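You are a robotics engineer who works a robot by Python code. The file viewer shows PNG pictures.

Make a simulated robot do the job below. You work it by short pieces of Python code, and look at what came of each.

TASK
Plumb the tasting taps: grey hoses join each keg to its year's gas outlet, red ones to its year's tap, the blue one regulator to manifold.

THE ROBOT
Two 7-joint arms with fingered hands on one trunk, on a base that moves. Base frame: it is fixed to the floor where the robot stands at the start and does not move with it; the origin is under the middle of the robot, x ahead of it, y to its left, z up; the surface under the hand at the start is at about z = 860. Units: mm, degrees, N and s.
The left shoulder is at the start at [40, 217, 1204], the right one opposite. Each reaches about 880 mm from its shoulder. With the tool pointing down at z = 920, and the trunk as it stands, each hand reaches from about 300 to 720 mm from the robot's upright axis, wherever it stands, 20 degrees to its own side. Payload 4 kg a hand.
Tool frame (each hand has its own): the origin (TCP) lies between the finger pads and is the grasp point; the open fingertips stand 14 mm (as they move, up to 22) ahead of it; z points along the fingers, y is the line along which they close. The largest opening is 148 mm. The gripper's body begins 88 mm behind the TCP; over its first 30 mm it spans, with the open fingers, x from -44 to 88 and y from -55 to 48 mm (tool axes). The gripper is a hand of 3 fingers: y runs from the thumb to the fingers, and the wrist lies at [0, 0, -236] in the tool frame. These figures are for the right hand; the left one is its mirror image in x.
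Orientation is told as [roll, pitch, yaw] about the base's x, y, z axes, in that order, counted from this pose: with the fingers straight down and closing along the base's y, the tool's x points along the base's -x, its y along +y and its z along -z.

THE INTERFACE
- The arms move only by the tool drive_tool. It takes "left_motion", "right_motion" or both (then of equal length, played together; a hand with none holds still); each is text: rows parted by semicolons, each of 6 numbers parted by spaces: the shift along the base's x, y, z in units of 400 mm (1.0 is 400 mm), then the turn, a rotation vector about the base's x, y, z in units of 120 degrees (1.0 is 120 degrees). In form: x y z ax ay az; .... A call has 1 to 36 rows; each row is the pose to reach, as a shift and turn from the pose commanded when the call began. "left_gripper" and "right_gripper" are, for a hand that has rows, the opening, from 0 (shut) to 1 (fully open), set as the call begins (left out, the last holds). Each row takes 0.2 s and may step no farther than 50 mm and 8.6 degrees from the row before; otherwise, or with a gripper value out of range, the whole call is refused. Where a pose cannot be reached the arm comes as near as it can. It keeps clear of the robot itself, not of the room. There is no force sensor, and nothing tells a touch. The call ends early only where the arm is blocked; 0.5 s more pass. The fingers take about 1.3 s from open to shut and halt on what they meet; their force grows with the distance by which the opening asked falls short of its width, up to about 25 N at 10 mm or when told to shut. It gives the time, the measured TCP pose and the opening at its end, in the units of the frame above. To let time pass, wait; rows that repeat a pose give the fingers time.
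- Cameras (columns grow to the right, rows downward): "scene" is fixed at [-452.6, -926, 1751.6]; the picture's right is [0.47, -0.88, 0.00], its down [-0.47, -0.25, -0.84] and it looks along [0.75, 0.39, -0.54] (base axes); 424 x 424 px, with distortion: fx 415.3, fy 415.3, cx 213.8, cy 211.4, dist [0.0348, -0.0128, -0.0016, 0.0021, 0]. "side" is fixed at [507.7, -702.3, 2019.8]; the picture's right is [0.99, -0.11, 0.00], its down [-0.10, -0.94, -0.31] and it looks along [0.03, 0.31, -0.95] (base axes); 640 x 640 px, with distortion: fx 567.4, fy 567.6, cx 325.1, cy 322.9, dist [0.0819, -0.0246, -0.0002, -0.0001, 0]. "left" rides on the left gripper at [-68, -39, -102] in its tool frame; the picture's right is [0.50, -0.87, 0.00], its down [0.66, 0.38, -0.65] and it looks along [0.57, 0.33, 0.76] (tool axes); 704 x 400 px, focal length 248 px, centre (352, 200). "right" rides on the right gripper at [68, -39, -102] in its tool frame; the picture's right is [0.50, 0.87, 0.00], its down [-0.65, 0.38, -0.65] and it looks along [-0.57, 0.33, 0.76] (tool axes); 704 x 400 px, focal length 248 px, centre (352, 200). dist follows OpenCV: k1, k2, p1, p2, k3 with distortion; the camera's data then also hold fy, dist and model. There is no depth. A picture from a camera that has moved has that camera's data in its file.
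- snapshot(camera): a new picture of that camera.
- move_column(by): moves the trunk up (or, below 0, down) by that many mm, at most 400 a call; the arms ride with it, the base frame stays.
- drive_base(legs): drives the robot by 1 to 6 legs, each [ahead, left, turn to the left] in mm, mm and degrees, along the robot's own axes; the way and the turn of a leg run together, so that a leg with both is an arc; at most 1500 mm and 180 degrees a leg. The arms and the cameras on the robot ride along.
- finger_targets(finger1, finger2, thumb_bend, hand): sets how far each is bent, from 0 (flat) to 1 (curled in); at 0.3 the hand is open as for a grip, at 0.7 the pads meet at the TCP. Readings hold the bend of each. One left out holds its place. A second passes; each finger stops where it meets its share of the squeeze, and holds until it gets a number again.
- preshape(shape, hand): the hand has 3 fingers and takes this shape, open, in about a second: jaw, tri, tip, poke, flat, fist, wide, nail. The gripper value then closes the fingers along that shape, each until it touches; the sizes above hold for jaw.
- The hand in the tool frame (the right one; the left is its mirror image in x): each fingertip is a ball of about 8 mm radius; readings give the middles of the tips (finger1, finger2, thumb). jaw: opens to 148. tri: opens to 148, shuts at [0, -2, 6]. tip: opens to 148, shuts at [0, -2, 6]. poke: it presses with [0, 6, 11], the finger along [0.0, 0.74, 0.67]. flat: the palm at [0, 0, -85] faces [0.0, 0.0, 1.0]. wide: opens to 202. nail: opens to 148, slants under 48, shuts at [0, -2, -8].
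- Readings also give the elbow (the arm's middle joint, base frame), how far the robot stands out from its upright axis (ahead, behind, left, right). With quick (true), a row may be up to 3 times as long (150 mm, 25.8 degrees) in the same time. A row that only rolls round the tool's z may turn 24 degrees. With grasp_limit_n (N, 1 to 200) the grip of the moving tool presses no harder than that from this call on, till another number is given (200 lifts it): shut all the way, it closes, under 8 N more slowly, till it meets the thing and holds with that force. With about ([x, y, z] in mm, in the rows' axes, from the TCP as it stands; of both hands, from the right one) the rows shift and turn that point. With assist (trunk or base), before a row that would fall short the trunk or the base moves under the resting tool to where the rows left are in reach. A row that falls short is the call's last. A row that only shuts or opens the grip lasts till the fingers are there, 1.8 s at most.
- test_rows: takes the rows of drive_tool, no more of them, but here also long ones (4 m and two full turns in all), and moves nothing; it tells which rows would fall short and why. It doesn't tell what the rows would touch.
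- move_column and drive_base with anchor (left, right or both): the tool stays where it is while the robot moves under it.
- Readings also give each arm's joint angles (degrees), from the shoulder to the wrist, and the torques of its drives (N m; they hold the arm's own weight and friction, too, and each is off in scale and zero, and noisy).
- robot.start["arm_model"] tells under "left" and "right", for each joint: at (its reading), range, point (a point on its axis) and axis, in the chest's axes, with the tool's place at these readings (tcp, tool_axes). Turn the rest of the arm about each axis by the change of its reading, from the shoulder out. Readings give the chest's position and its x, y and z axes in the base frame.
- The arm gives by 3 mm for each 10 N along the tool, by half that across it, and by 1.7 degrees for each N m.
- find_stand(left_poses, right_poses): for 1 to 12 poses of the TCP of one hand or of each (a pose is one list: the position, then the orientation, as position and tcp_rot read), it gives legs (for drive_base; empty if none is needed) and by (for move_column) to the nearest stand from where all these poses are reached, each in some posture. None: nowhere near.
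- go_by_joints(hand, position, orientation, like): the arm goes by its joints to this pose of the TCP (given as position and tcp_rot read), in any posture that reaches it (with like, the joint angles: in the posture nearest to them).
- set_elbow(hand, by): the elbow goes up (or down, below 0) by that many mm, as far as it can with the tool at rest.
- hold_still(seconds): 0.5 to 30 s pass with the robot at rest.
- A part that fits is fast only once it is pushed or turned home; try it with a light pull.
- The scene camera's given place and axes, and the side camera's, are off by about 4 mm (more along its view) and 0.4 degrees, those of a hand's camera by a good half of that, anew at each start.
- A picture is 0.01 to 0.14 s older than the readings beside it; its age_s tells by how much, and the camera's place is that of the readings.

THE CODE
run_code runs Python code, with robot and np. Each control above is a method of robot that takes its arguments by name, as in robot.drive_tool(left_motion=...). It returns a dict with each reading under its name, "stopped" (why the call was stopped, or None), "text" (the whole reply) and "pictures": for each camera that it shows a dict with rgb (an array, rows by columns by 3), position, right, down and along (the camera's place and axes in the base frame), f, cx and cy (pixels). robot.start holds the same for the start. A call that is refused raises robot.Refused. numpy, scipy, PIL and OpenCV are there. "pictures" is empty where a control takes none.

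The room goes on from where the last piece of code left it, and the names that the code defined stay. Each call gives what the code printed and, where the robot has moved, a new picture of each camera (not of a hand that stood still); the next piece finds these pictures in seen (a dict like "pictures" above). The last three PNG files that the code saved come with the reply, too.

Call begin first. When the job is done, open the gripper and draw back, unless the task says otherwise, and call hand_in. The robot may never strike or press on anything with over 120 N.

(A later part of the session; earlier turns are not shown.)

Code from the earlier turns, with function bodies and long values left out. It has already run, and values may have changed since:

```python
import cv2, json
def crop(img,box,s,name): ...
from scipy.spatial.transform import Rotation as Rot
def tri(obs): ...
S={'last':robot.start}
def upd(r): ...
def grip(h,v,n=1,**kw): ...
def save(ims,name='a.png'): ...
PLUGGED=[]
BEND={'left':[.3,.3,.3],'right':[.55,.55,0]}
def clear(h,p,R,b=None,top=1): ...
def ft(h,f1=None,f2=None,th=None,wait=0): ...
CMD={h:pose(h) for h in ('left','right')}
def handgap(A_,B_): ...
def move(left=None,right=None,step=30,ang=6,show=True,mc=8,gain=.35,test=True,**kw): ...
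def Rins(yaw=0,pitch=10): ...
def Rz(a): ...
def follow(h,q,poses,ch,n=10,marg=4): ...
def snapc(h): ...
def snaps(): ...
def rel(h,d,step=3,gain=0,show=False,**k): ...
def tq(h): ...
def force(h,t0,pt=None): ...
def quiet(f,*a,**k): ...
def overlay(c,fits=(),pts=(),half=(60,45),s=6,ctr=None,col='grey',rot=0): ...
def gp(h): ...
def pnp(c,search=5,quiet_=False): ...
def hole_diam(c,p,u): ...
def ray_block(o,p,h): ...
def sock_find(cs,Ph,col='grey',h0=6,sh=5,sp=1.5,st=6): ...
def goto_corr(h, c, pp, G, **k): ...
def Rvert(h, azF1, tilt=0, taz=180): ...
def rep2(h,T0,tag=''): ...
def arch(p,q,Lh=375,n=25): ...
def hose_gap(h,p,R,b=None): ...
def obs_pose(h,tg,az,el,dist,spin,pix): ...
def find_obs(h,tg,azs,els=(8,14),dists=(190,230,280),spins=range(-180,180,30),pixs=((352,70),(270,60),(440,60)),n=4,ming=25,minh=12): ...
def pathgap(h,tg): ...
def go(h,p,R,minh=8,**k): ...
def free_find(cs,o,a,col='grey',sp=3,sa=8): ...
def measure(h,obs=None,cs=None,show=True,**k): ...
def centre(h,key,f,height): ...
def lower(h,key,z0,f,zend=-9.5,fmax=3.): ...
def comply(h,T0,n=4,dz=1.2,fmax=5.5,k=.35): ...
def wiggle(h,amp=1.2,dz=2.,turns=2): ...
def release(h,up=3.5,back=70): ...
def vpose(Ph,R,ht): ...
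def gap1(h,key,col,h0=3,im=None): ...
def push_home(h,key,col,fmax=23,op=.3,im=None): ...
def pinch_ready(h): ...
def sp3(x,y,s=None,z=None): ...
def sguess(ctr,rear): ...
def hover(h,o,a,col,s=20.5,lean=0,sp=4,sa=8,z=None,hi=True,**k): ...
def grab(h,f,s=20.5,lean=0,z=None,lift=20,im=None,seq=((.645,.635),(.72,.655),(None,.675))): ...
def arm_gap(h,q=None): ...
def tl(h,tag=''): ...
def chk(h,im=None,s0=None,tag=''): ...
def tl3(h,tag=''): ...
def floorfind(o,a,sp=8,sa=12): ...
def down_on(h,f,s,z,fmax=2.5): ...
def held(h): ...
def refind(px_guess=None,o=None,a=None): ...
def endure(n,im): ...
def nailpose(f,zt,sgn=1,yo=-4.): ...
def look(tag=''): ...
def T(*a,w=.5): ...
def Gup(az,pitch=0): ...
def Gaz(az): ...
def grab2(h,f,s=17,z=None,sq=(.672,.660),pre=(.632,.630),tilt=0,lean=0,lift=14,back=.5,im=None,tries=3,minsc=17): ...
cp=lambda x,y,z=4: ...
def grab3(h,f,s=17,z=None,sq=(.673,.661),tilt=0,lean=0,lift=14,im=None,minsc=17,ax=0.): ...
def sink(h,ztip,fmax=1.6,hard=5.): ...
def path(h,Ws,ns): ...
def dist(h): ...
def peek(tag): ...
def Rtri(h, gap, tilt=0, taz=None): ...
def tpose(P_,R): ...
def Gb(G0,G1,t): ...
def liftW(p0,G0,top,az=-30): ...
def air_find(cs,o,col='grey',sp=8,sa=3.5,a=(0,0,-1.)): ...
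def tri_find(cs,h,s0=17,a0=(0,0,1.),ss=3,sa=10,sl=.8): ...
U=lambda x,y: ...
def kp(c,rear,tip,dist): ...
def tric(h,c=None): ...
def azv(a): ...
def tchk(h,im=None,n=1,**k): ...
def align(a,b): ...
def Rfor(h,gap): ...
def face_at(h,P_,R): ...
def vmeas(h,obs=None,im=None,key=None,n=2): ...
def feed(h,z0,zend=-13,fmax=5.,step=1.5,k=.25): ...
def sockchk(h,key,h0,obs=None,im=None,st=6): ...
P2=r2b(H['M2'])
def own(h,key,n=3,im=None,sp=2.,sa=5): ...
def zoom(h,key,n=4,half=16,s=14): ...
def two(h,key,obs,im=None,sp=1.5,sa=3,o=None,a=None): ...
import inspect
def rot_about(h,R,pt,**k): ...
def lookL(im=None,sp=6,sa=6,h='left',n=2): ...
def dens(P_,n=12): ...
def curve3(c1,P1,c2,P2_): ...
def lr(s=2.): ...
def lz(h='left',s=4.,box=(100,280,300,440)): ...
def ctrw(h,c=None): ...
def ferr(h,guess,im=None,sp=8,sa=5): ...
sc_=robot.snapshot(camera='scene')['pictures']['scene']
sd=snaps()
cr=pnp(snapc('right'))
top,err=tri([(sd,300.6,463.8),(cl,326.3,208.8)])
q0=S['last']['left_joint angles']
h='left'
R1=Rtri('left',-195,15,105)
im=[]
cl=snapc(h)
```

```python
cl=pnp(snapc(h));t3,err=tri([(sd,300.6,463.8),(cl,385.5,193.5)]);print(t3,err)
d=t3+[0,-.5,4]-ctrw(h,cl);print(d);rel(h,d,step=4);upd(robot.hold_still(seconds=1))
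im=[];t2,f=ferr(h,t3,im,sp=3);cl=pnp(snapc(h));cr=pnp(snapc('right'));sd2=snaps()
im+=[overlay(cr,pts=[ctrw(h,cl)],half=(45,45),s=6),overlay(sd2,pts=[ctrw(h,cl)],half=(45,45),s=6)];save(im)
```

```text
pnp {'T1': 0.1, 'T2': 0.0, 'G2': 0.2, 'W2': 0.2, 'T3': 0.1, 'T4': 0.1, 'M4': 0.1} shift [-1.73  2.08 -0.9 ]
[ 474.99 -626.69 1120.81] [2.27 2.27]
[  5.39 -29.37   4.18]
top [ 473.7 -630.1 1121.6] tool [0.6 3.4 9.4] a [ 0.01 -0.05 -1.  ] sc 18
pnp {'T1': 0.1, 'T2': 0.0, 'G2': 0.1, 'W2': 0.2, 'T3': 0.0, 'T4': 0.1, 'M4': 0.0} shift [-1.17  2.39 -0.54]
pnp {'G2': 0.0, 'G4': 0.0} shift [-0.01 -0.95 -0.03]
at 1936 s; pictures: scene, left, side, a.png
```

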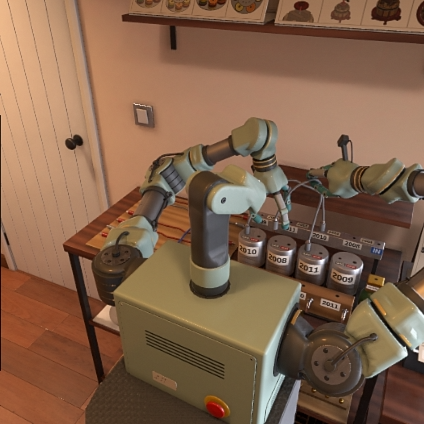

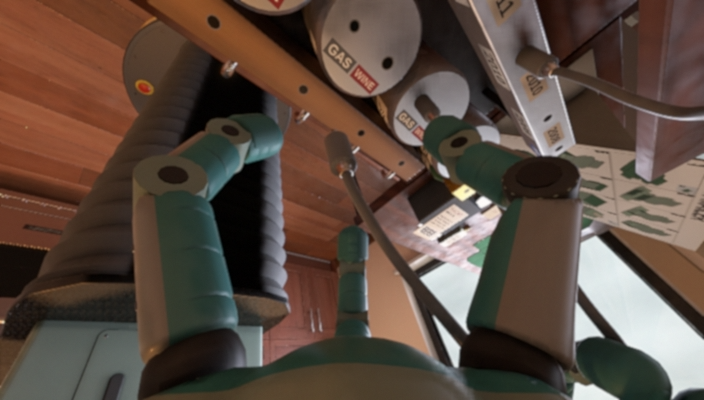

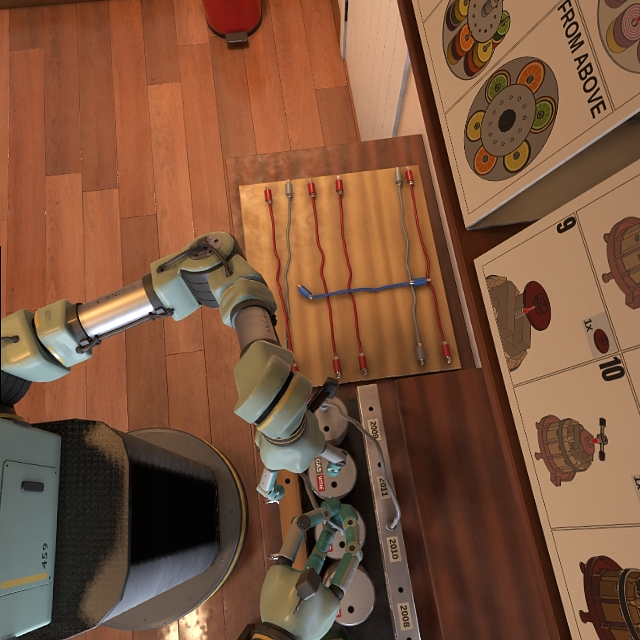

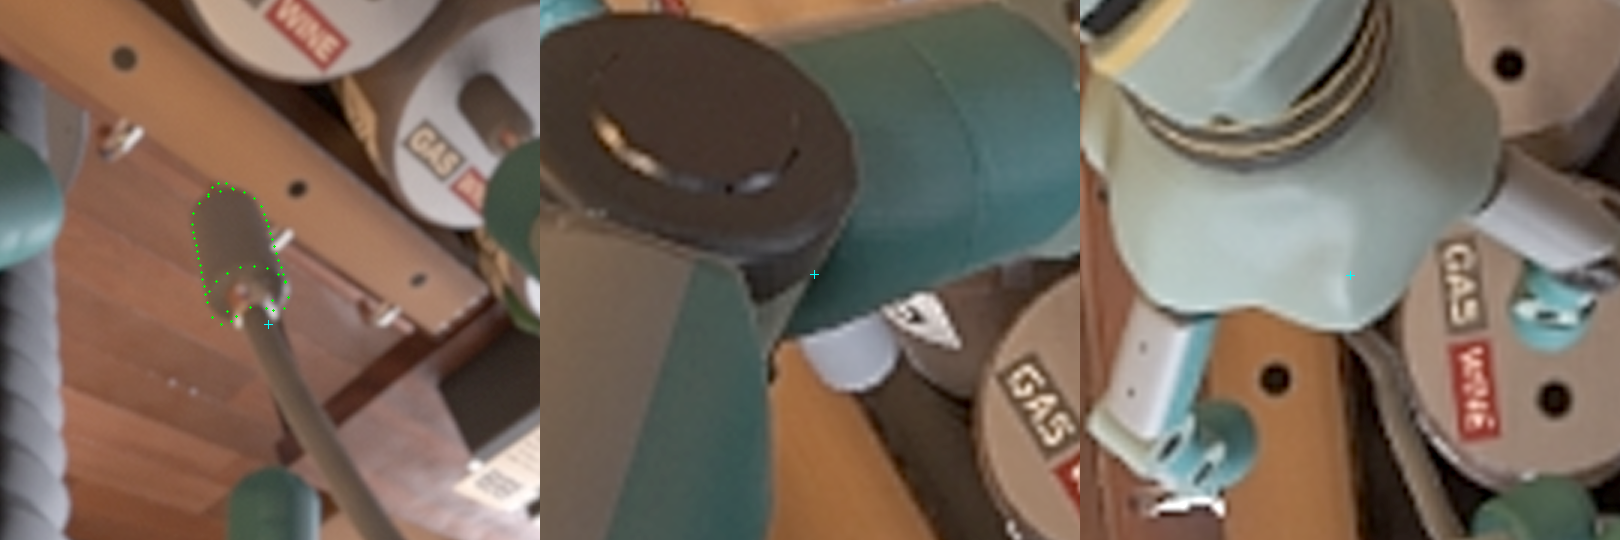

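```python
p,R=CMD[h];rel(h,R@[1.,2.5,0])
im=[];ft(h,.65,.65,.645);im.append(lz(s=3,box=(100,260,290,420)))
ft(h,.695,.695,.69,wait=.5);im.append(lz(s=3,box=(100,260,290,420)))
cl=pnp(snapc('left'));cr=pnp(snapc('right'));im.append(overlay(cr,pts=[ctrw(h,cl)],half=(50,40),s=6));save(im)
```

```text
[[-15, 8, 6], [16, 9, 6], [0, -20, 6]]
[[-9, 5, 6], [10, 6, 6], [0, -10, 7]]
pnp {'T1': 0.1, 'T2': 0.1, 'G2': 0.2, 'W2': 0.2, 'T3': 0.0, 'M4': 0.0, 'M5': 0.1} shift [-1.48  2.84 -0.72]
pnp {'G2': 0.0, 'G4': 0.0} shift [-0.01 -0.95  0.08]
at 1939 s; pictures: scene, left, side, a.png
```

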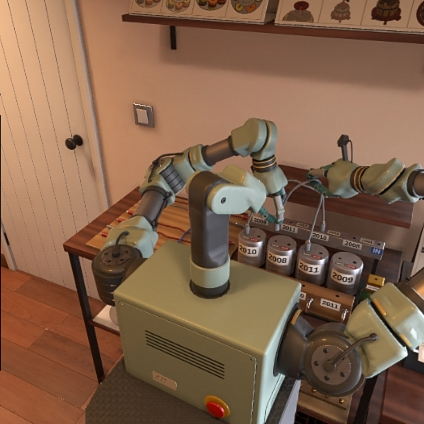

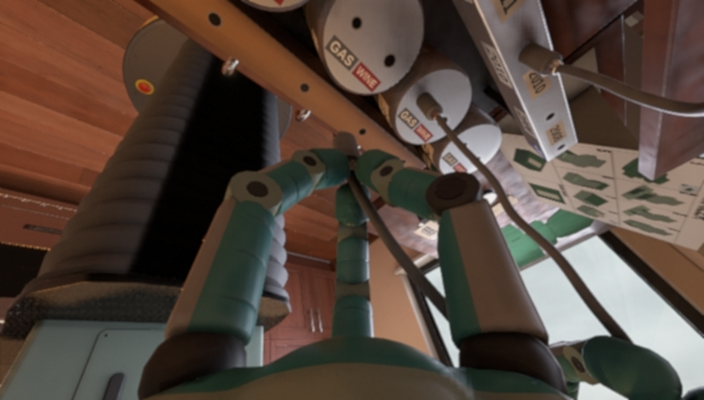

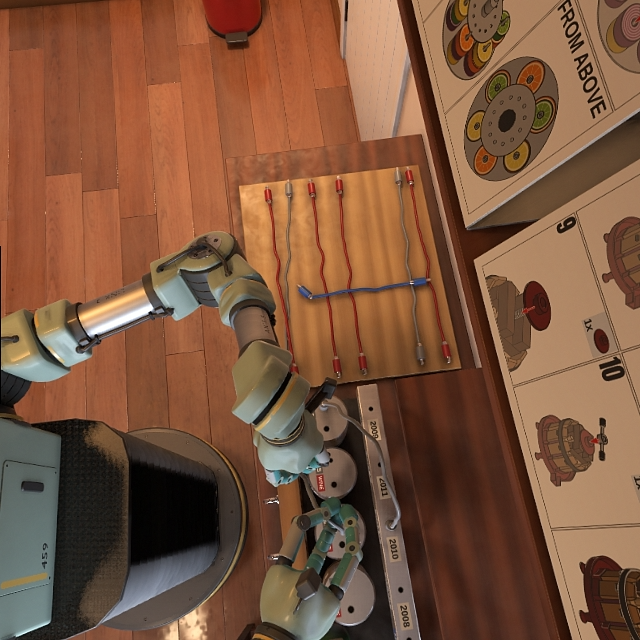

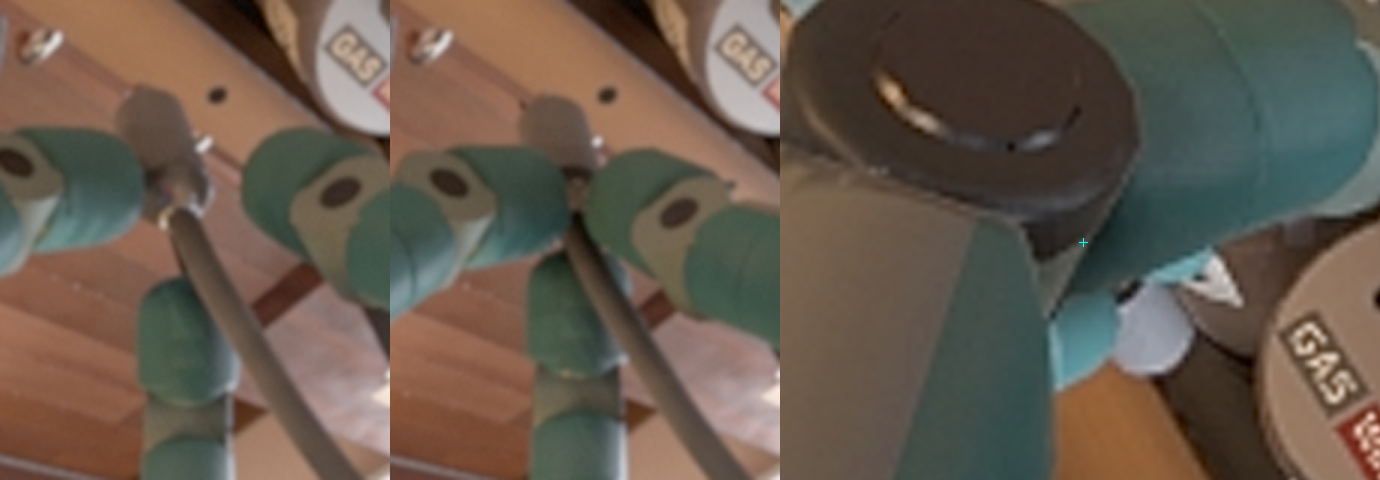

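```python
h='right';grip(h,.8);BEND[h]=[.39]*3
c0=snapc(h);p,R=CMD[h];rel(h,-R[:,2]*30+[0,0,-8],step=5);c1=snapc(h)
save([c0['rgb'][:,100:600],c1['rgb'][:,100:600],lz(s=2.5,box=(100,260,290,420))])
```

```text
[[-9, 5, 6], [10, 6, 6], [0, -10, 7]]
at 1944 s; pictures: scene, right, side, a.png
```

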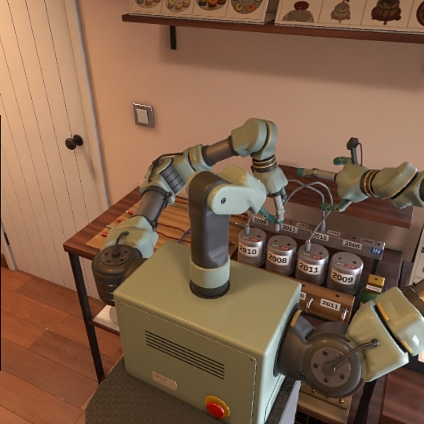

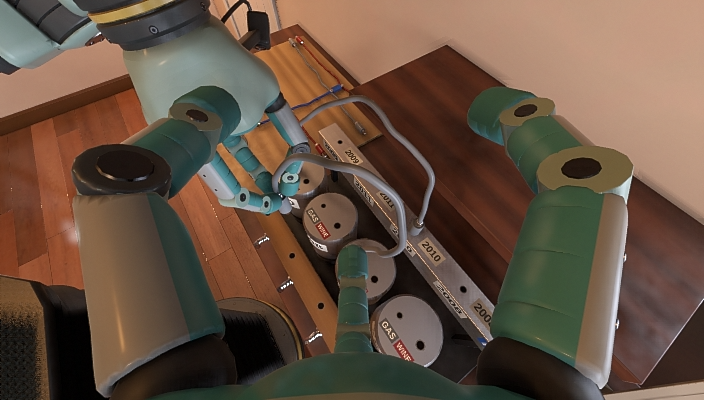

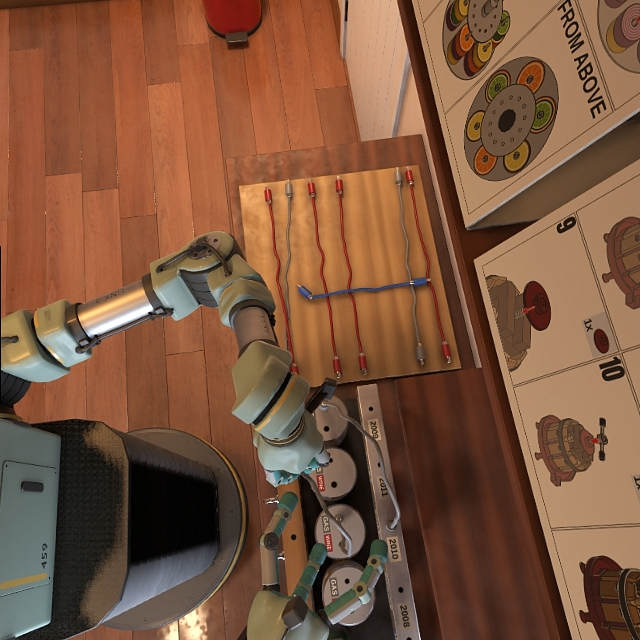

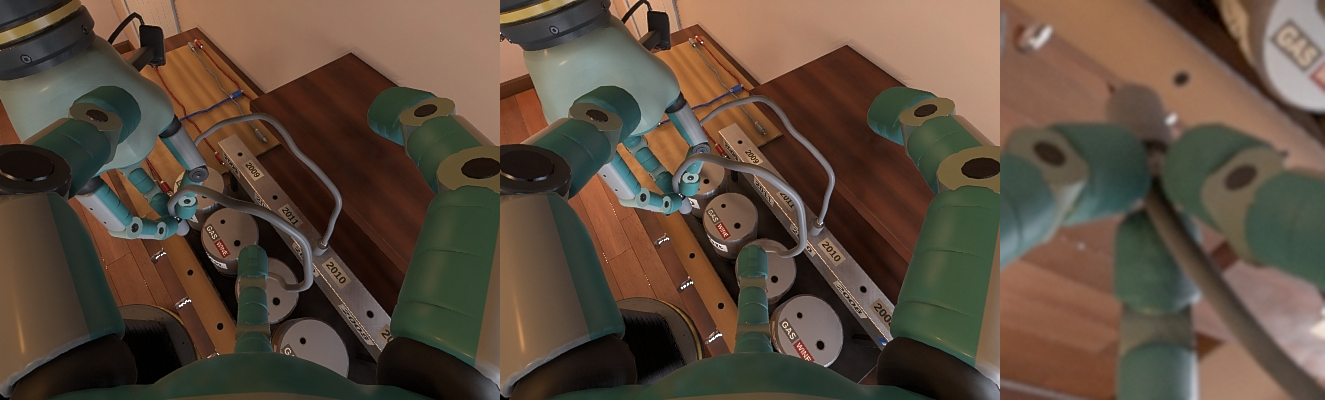

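```python
h='right';p,R=CMD[h];rel(h,-R[:,2]*60+[10,-20,0],step=10);grip(h,.25);BEND[h]=[.6]*3
OBS_M2=(np.array([577.1,-786.6,1105.3]),Rot.from_matrix(np.array([[-0.84,0.09,0.54],[0.46,0.65,0.6],[-0.3,0.76,-0.58]])).as_matrix())
q,e=follow(h,S['last']['right_joint angles'],[(np.array([520,-850,1200.]),Rins(52,25)@Rz(60)),(OBS_M2[0]+[-20,-50,50],OBS_M2[1]),OBS_M2],None);print(e,np.round(q))
move(right=(np.array([520,-850,1220.]),Rins(52,25)@Rz(60)),show=False)
move(right=(OBS_M2[0]+[-20,-50,50],OBS_M2[1]),show=False)
move(right=(OBS_M2[0]+[0,-12,0],OBS_M2[1]),step=15,show=False)
R2=Rtri('left',-238,0,180);BEND['left']=[.68]*3
move(left=vpose(P2+[-40,0,0],Rtri('left',-225,5,130),100),step=10,ang=4,show=False)
move(left=vpose(P2,R2,68),step=6,ang=3,show=False);upd(robot.hold_still(seconds=1))
im=[];c,f,e=two('left','M2','right',im,o=ctrw('left')+[0,0,-38],a=np.array([0,0,-1.]),sp=3,sa=8);save(im)
```

```text
0.5520024683409887 [ 132.   39. -143.  110.  -77.    7.  168.]
   M2 tip [ 4.   1.  16.4] a [ 0.02  0.03 -1.  ] sc 23 s 36.8 lat [ 0.1 -2.7  0. ] holes 3 4 [[-9, 6, 7], [9, 7, 6], [0, -10, 7]]
at 1966 s; pictures: scene, right, left, side, a.png
```

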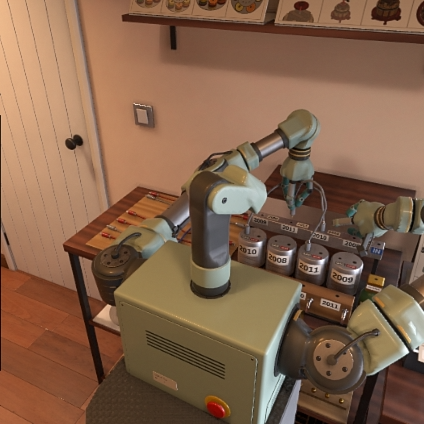

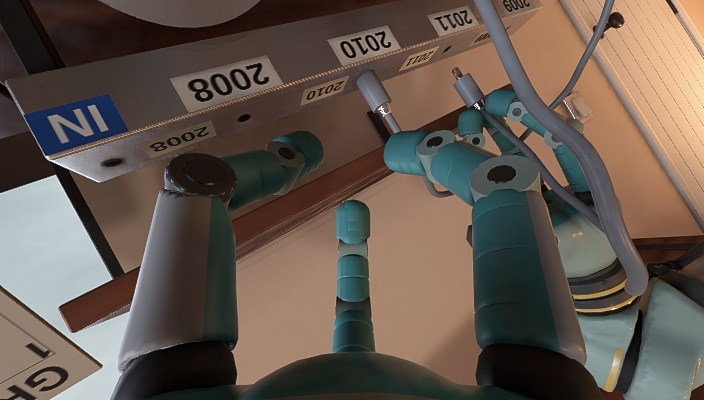

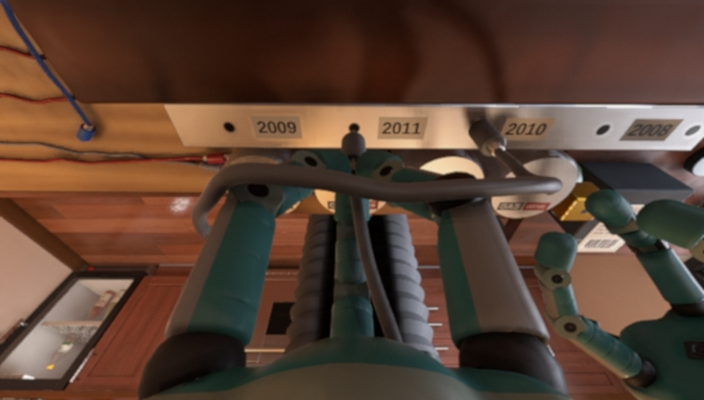

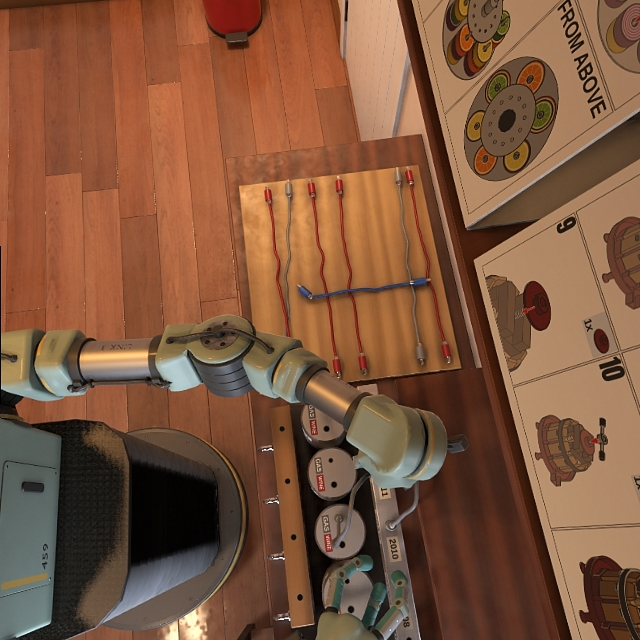

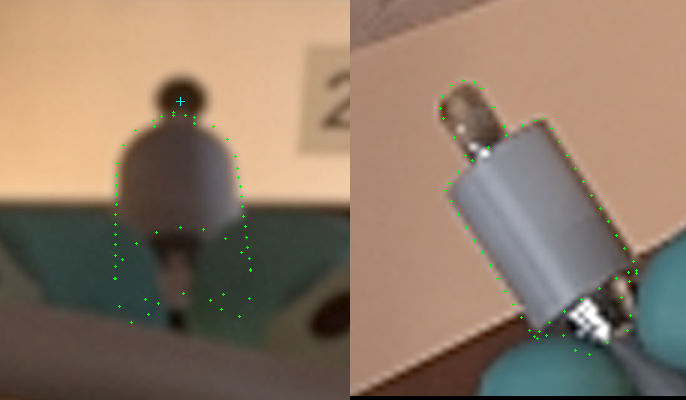

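```python
h='left';rel(h,[-2,-.7,-12.5],step=2.5)
im=[];c,f,e=two('left','M2','right',im,sp=1.5,sa=3);print(ctrw(h,c)-P2)
im.append(zoom('right','M2',half=20,s=10));im.append(zoom('left','M2',half=20,s=10));save(im)
```

```text
M2 tip [ 0.2 -0.9  3.4] a [ 0.01  0.04 -1.  ] sc 24 s 36.7 lat [ 0.9 -3.2  0.1] holes 3 4 [[-9, 6, 7], [9, 7, 6], [0, -10, 7]]
[-0.99  0.48 53.92]
at 1968 s; pictures: scene, left, side, a.png
```

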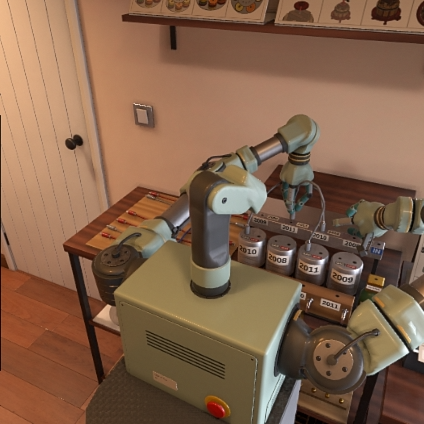

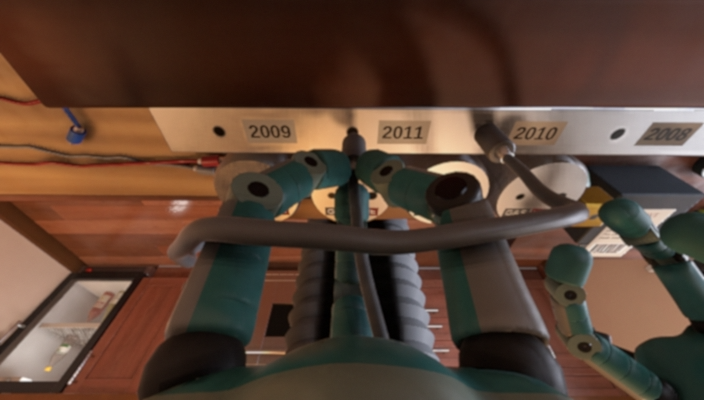

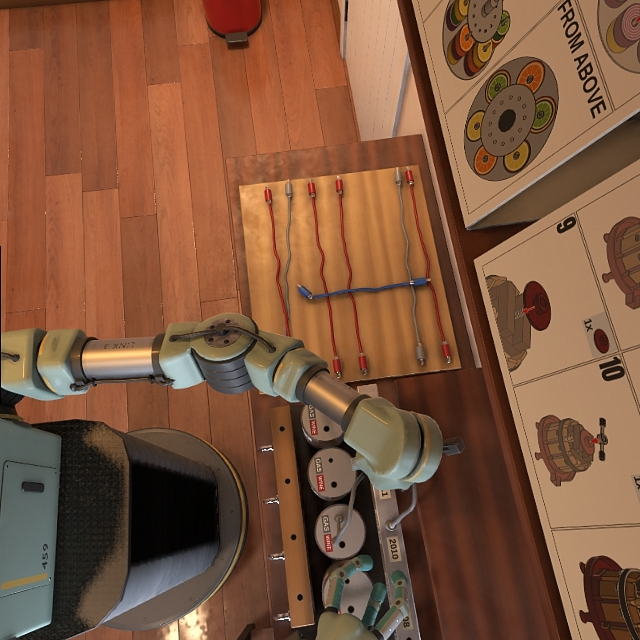

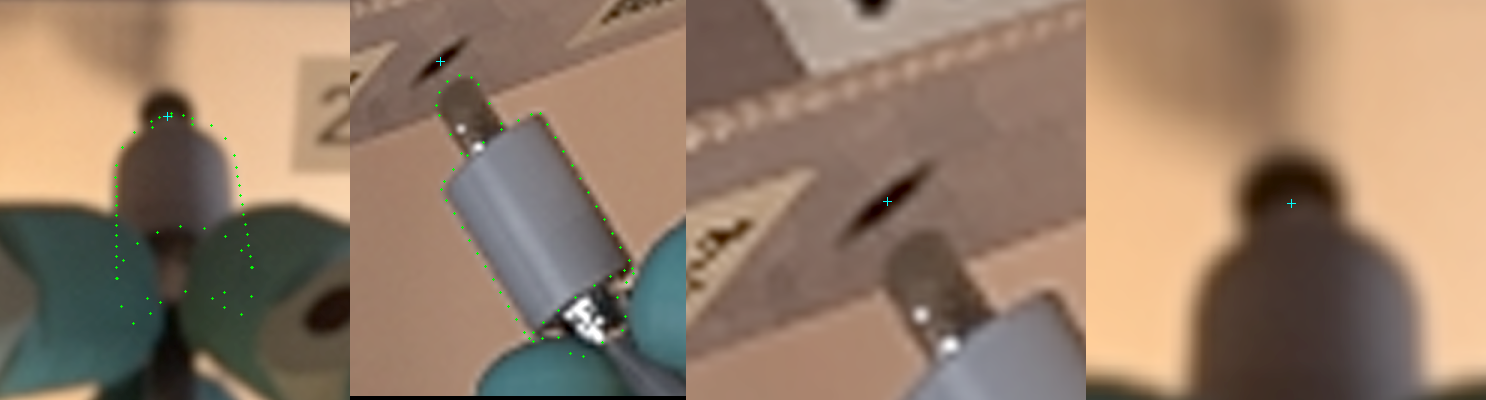

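```python
h='left';rel(h,[0,.9,0],step=1)
z,F,T0=feed(h,3.4,zend=-9,fmax=4,k=0)
im=[];c,f=sockchk(h,'M2',5,'right',im,st=6);save(im)
```

```text
[(1.9, [0.4, -0.2, -0.4]), (0.4, [0.8, -0.3, -0.3]), (-1.1, [0.4, -0.1, 0.0]), (-2.6, [0.1, 0.1, -0.1]), (-4.1, [0.2, -0.1, 0.2]), (-5.6, [-0.1, 0.0, 2.1]), (-7.1, [-0.2, 0.2, 2.6]), (-8.6, [-0.2, 0.1, 3.8]), (-9.0, [0.5, -0.3, 3.4])]
   M2 gap 7.1 a [-0.02 -0.02 -1.  ] sc 21 grip centre [-2.1  2.  43.2] [[-9, 6, 7], [9, 7, 6], [0, -10, 6]]
at 1973 s; pictures: scene, left, side, a.png
```

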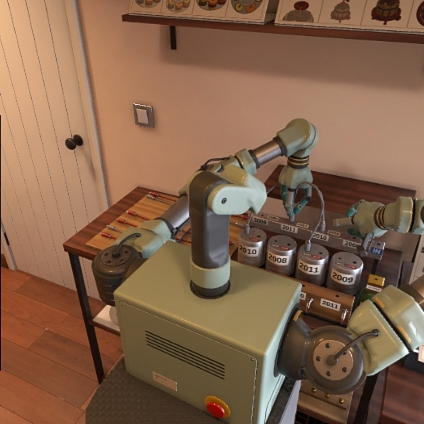

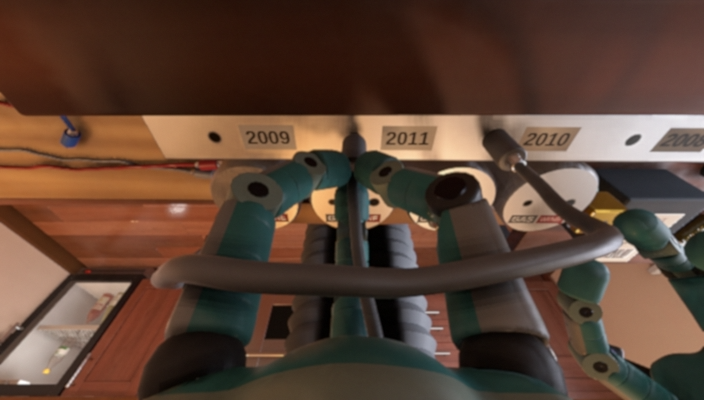

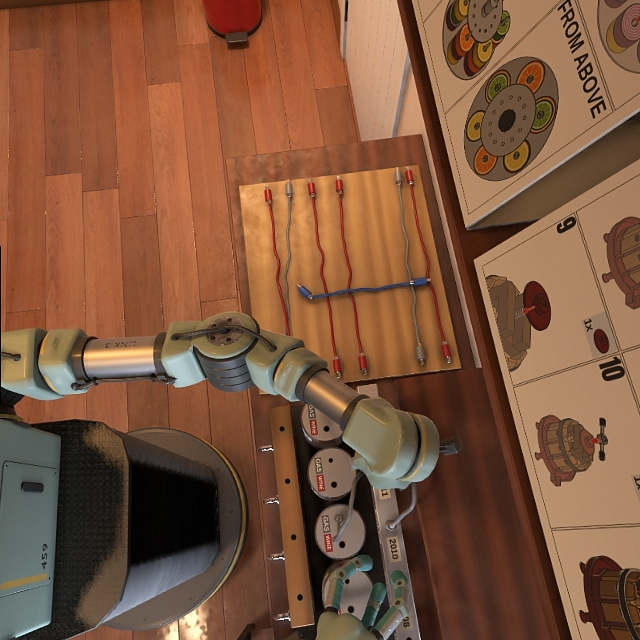

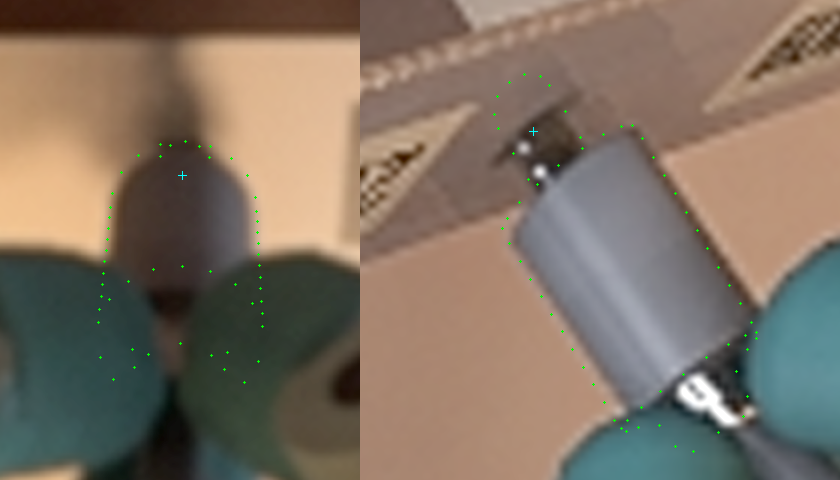

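```python
def press(h,T0,fmax=22,n=14,dz=1.5):
    log=[];F=force(h,T0)
    for i in range(n):
        d=np.r_[np.clip(F[:2]*.12,-.4,.4),-dz];quiet(rel,h,d);F=force(h,T0);log.append((round(F[2],1),round(float(np.hypot(*F[:2])),1),round(float(np.hypot(*np.array(S['last'][h+'_fingertips'])[:,:2].T).mean()),1)))
        if F[2]>fmax or np.hypot(*F[:2])>10: break
    print('  press',log);return F
F=press(h,T0)
im=[];c,f=sockchk(h,'M2',1,'right',im,st=3);save(im)
```

```text
press [(np.float64(3.8), 0.5, 10.7), (np.float64(4.0), 0.5, 10.7), (np.float64(4.8), 0.3, 10.3), (np.float64(5.8), 0.4, 10.1), (np.float64(7.0), 0.6, 10.0), (np.float64(7.9), 0.5, 10.2), (np.float64(9.0), 2.2, 10.1), (np.float64(7.6), 1.5, 10.3), (np.float64(8.6), 1.5, 10.2), (np.float64(9.7), 1.5, 9.9), (np.float64(13.6), 2.6, 10.1), (np.float64(14.9), 3.8, 10.1), (np.float64(12.0), 1.9, 10.8), (np.float64(18.1), 5.5, 9.4)]
   M2 gap -0.4 a [-0.01  0.01 -1.  ] sc 15 grip centre [-1.   1.5 31.7] [[-8, 5, 7], [9, 6, 7], [0, -8, 7]]
at 1982 s; pictures: scene, left, side, a.png
```

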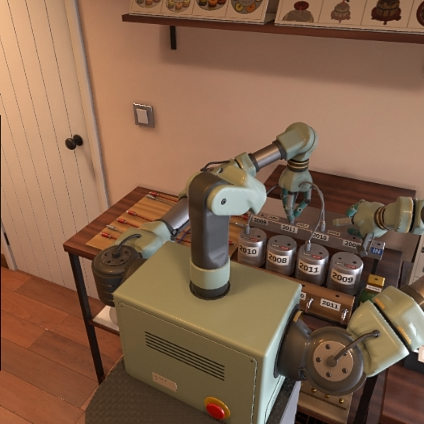

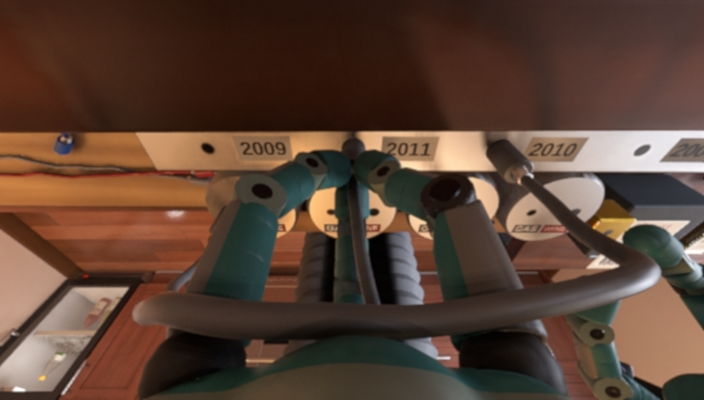

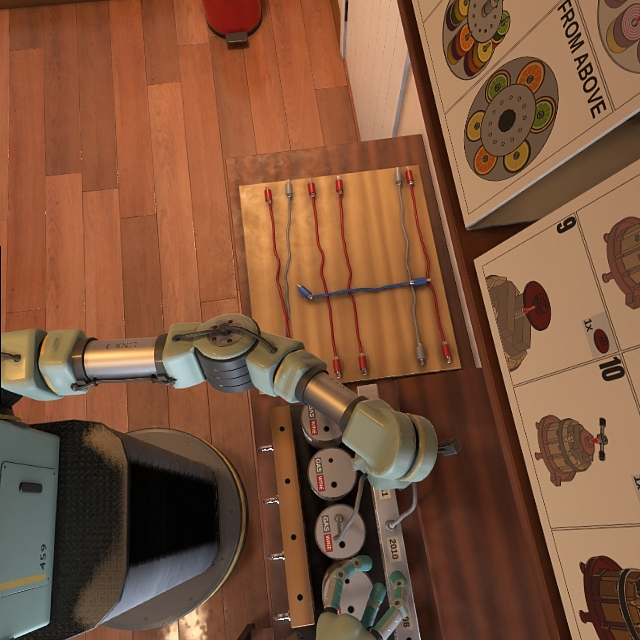

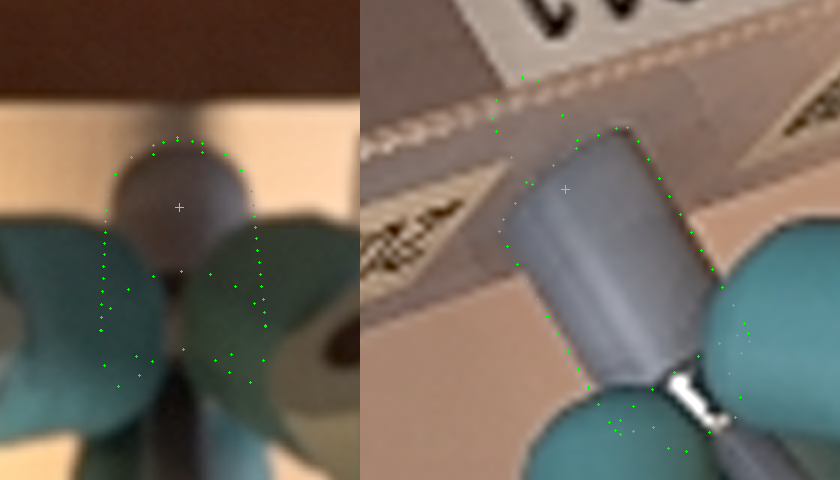

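```python
F=press(h,T0,fmax=21,n=3)
def tug(h,T0,F,fm=3.,n=9):
    quiet(rel,h,[0,0,F[2]*.5]);log=[]
    for i in range(n):
        quiet(rel,h,[0,0,1.5]);F=force(h,T0);log.append(round(float(F[2]),1))
        if F[2]<-fm: break
    print('  pull',log)
tug(h,T0,F)
quiet(rel,h,[0,0,-1.5]);grip(h,.22);BEND[h]=[.615]*3;quiet(rel,h,[0,0,12],step=4,gain=.5)
im=[];c,f=sockchk(h,'M2',0,'right',im,st=3);save(im)
```

```text
press [(np.float64(18.4), 1.9, 9.7), (np.float64(20.3), 0.7, 9.7), (np.float64(21.4), 1.6, 10.0)]
  pull [4.8, 4.6, 3.2, 1.1, -0.4, -2.4, -2.0, -2.1, -2.2]
   M2 gap -0.6 a [-0.01  0.01 -1.  ] sc 26 grip centre [ 1.1  1.  49.7] [[-14, 9, 5], [15, 8, 4], [0, -17, 6]]
at 1994 s; pictures: scene, left, side, a.png
```

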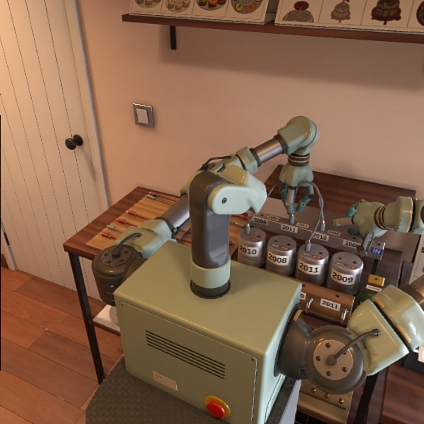

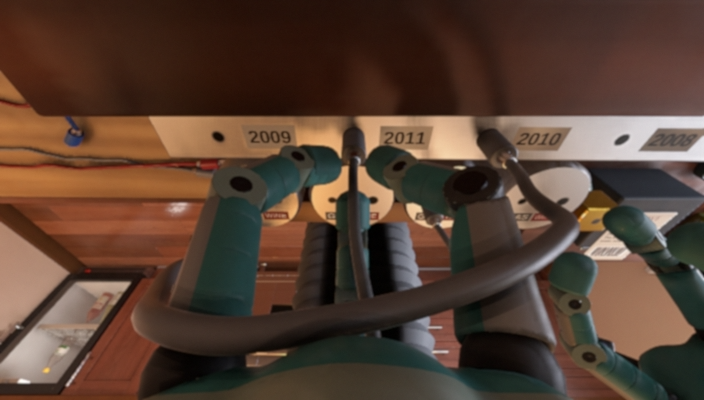

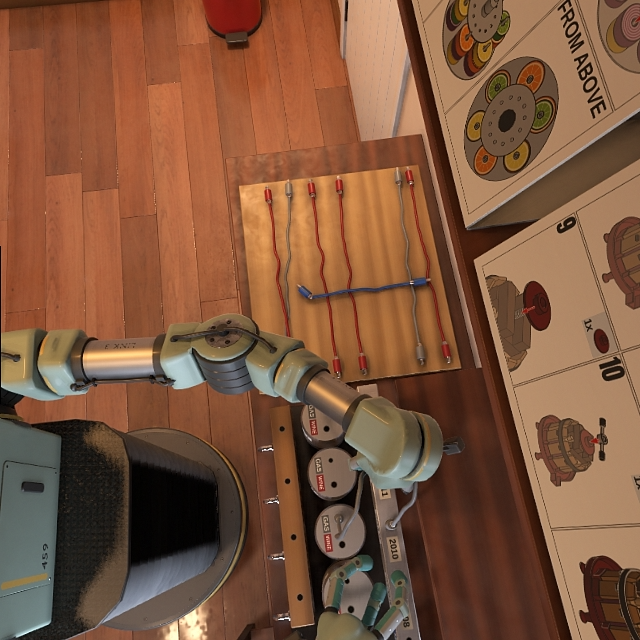

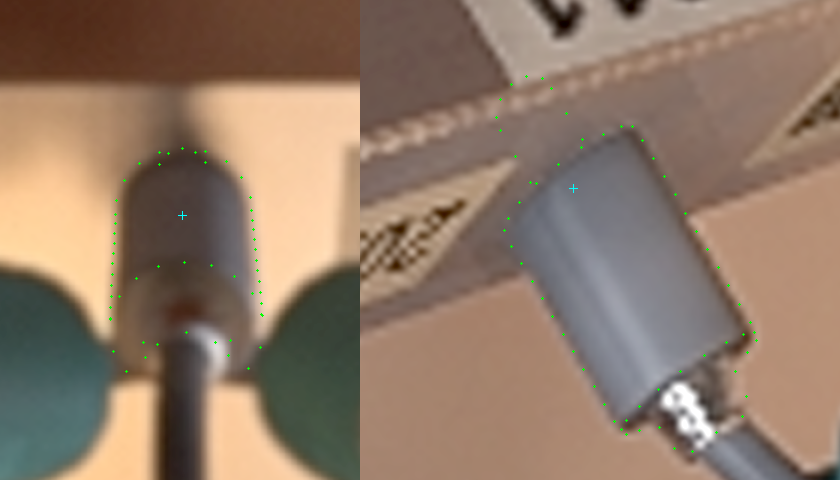

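```python
PLUGGED.append('M2');h='left'
def rise(h,dz,step=10,fm=3.5,d=(0,0),im=None):
    n=int(np.ceil(dz/step));log=[];T0=tq(h)
    for i in range(n):
        quiet(rel,h,[d[0]/n,d[1]/n,dz/n],step=5,gain=.3);F=force(h,T0);log.append(round(float(F[2]),1))
        if F[2]<-fm: print('  held back');break
        if abs(F[2])<1.2: T0=tq(h)
    print('  rise',log)
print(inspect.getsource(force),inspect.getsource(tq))
rise(h,80,d=(-8,0));c0=snapc(h);save([c0['rgb']])
```

```text
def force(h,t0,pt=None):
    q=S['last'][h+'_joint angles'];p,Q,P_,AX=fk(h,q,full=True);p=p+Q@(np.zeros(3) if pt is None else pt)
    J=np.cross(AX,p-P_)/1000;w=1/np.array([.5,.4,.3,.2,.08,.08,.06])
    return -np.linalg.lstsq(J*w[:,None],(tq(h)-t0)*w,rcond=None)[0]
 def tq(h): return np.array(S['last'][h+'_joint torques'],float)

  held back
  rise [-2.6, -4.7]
at 1996 s; pictures: scene, left, side, a.png
```

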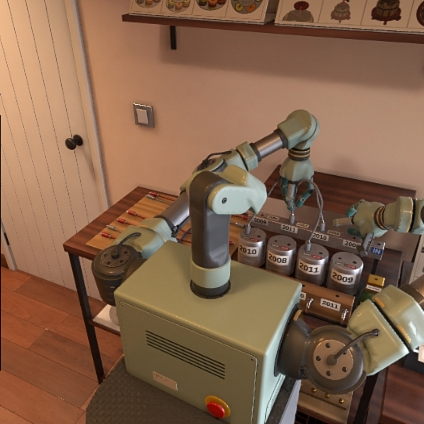

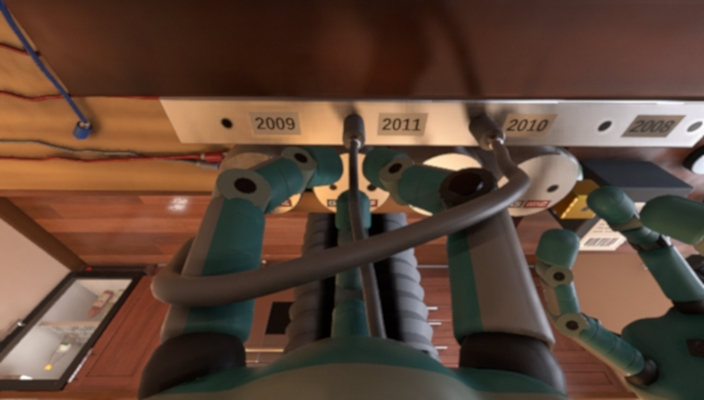

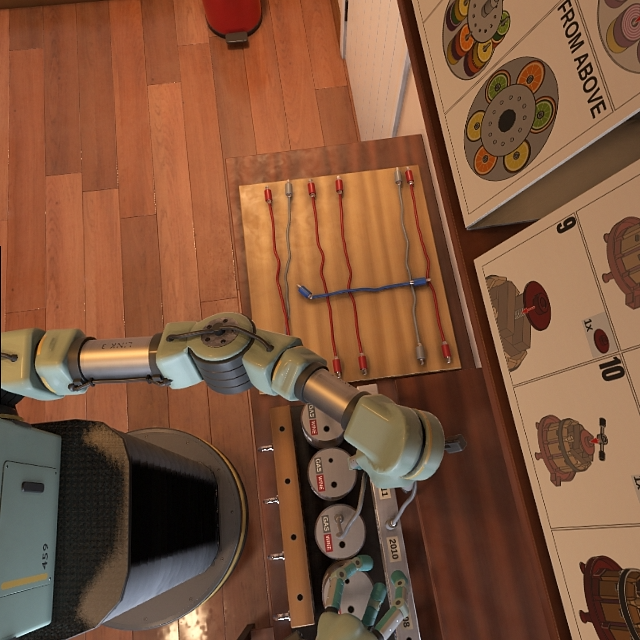

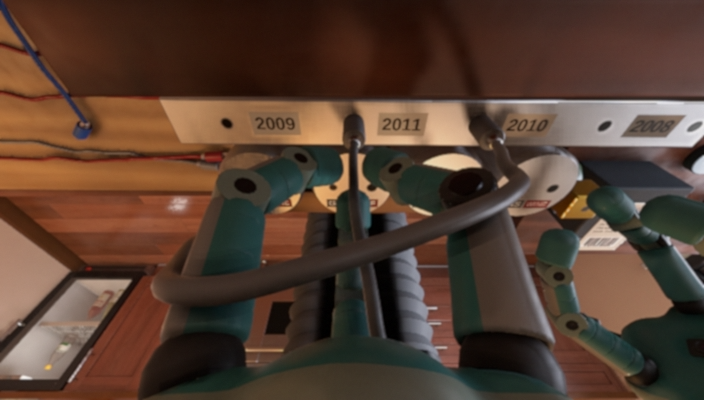

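```python
def rise(h,dz,step=10,fm=3.,d=(0,0)):
    n=int(np.ceil(dz/step));log=[]
    for i in range(n):
        T0=tq(h);quiet(rel,h,[d[0]/n,d[1]/n,dz/n],step=5,gain=.3);F=force(h,T0);log.append(round(float(F[2]),1))
        if i>0 and F[2]<np.median(log[:-1])-fm: print('  held back');break
    print('  rise',log)
rise(h,50,d=(-8,0));c0=snapc(h);grip(h,.35);BEND[h]=[.565]*3;rise(h,40);c1=snapc(h);save([c0['rgb'],c1['rgb']])
```

```text
held back
  rise [6.9, -0.1]
  rise [-5.8, -5.1, -6.3, 25.3]
at 2004 s; pictures: scene, left, side, a.png
```

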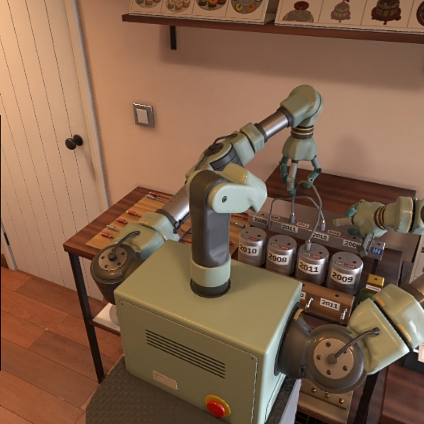

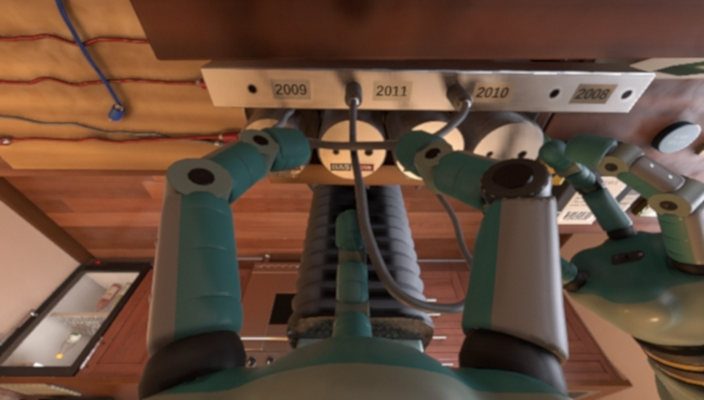

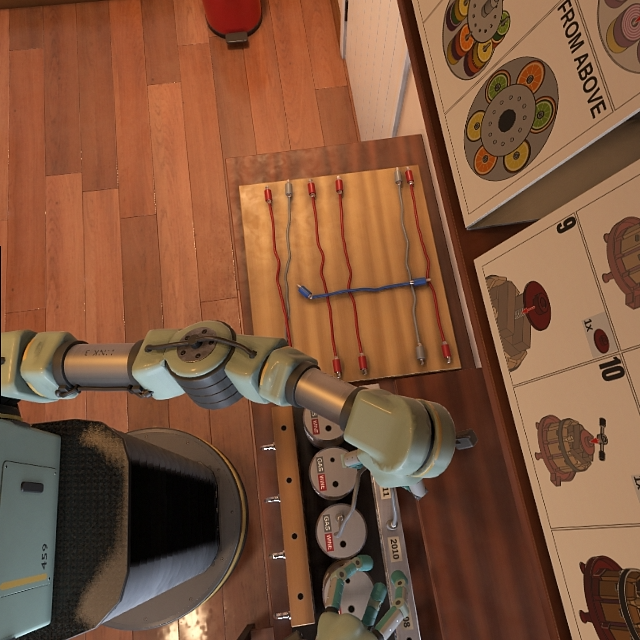

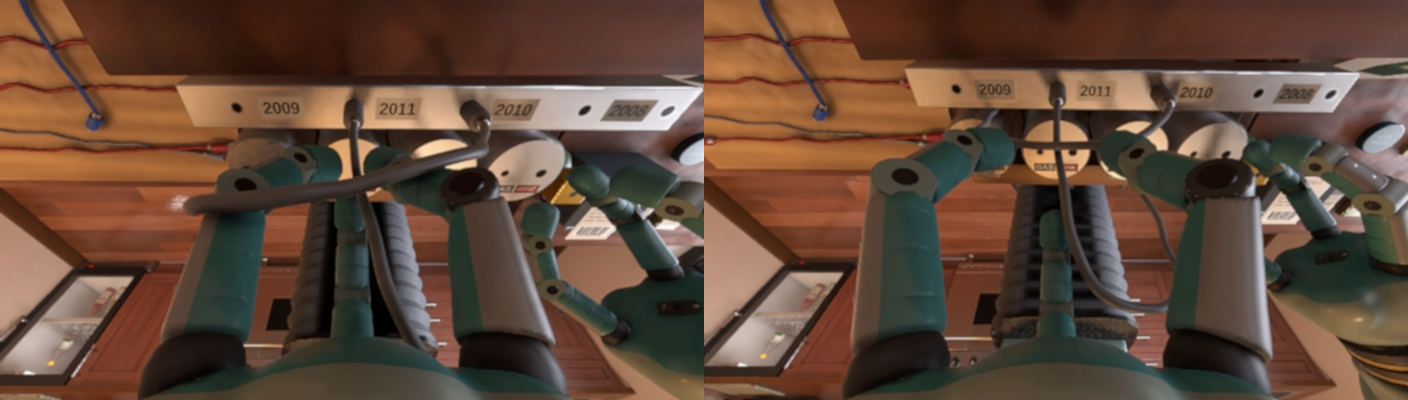

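```python
h='left';p,R=CMD[h]
move(left=(p+[-15,45,45],R),step=8,show=False)
move(left=tpose([470,-480,1280],Rtri('left',-120,10,120)),show=False)
h='right';p,R=CMD[h];rel(h,-R[:,2]*60+[0,0,30],step=15)
print(S['last']['right_joint angles'])
sd=snaps();crop(sd['rgb'],(220,140,480,640),2.4,'a.png');sc_=robot.snapshot(camera='scene')['pictures']['scene'];crop(sc_['rgb'],(210,140,424,320),5,'b.png')
```

```text
OFF left [0.72 0.46 4.79] 1.2
Traceback (most recent call last):
  File "code241", line 3, in <module>
    move(left=tpose([470,-480,1280],Rtri('left',-120,10,120)),show=False)
    ~~~~^^^^^^^^^^^^^^^^^^^^^^^^^^^^^^^^^^^^^^^^^^^^^^^^^^^^^^^^^^^^^^^^^
  File "code16", line 79, in move
    if 'short' in t and 'no row' not in t.lower() and 'none' not in t.lower(): raise RuntimeError(t[:900])
                                                                               ^^^^^^^^^^^^^^^^^^^^^^^^^^^
RuntimeError: left hand would fall short: row 5, 6, 7, 8, 9, 10, 11, 12, 13, 14, 15, 16, 17, 18, 19, 20 (row 5: joint 5 at its end (1 is at the shoulder); short by 10.0 mm and 6.0 degrees; another posture of the arm reaches the last pose; with assist the robot looks for a place from which the rows are in reach)
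left fingertips at the last pose, as now bent (base frame): [[436.0, -478.0, 1280.0], [487.0, -507.0, 1288.0], [488.0, -449.0, 1280.0]]
at 2007 s; pictures: scene, left, side
```

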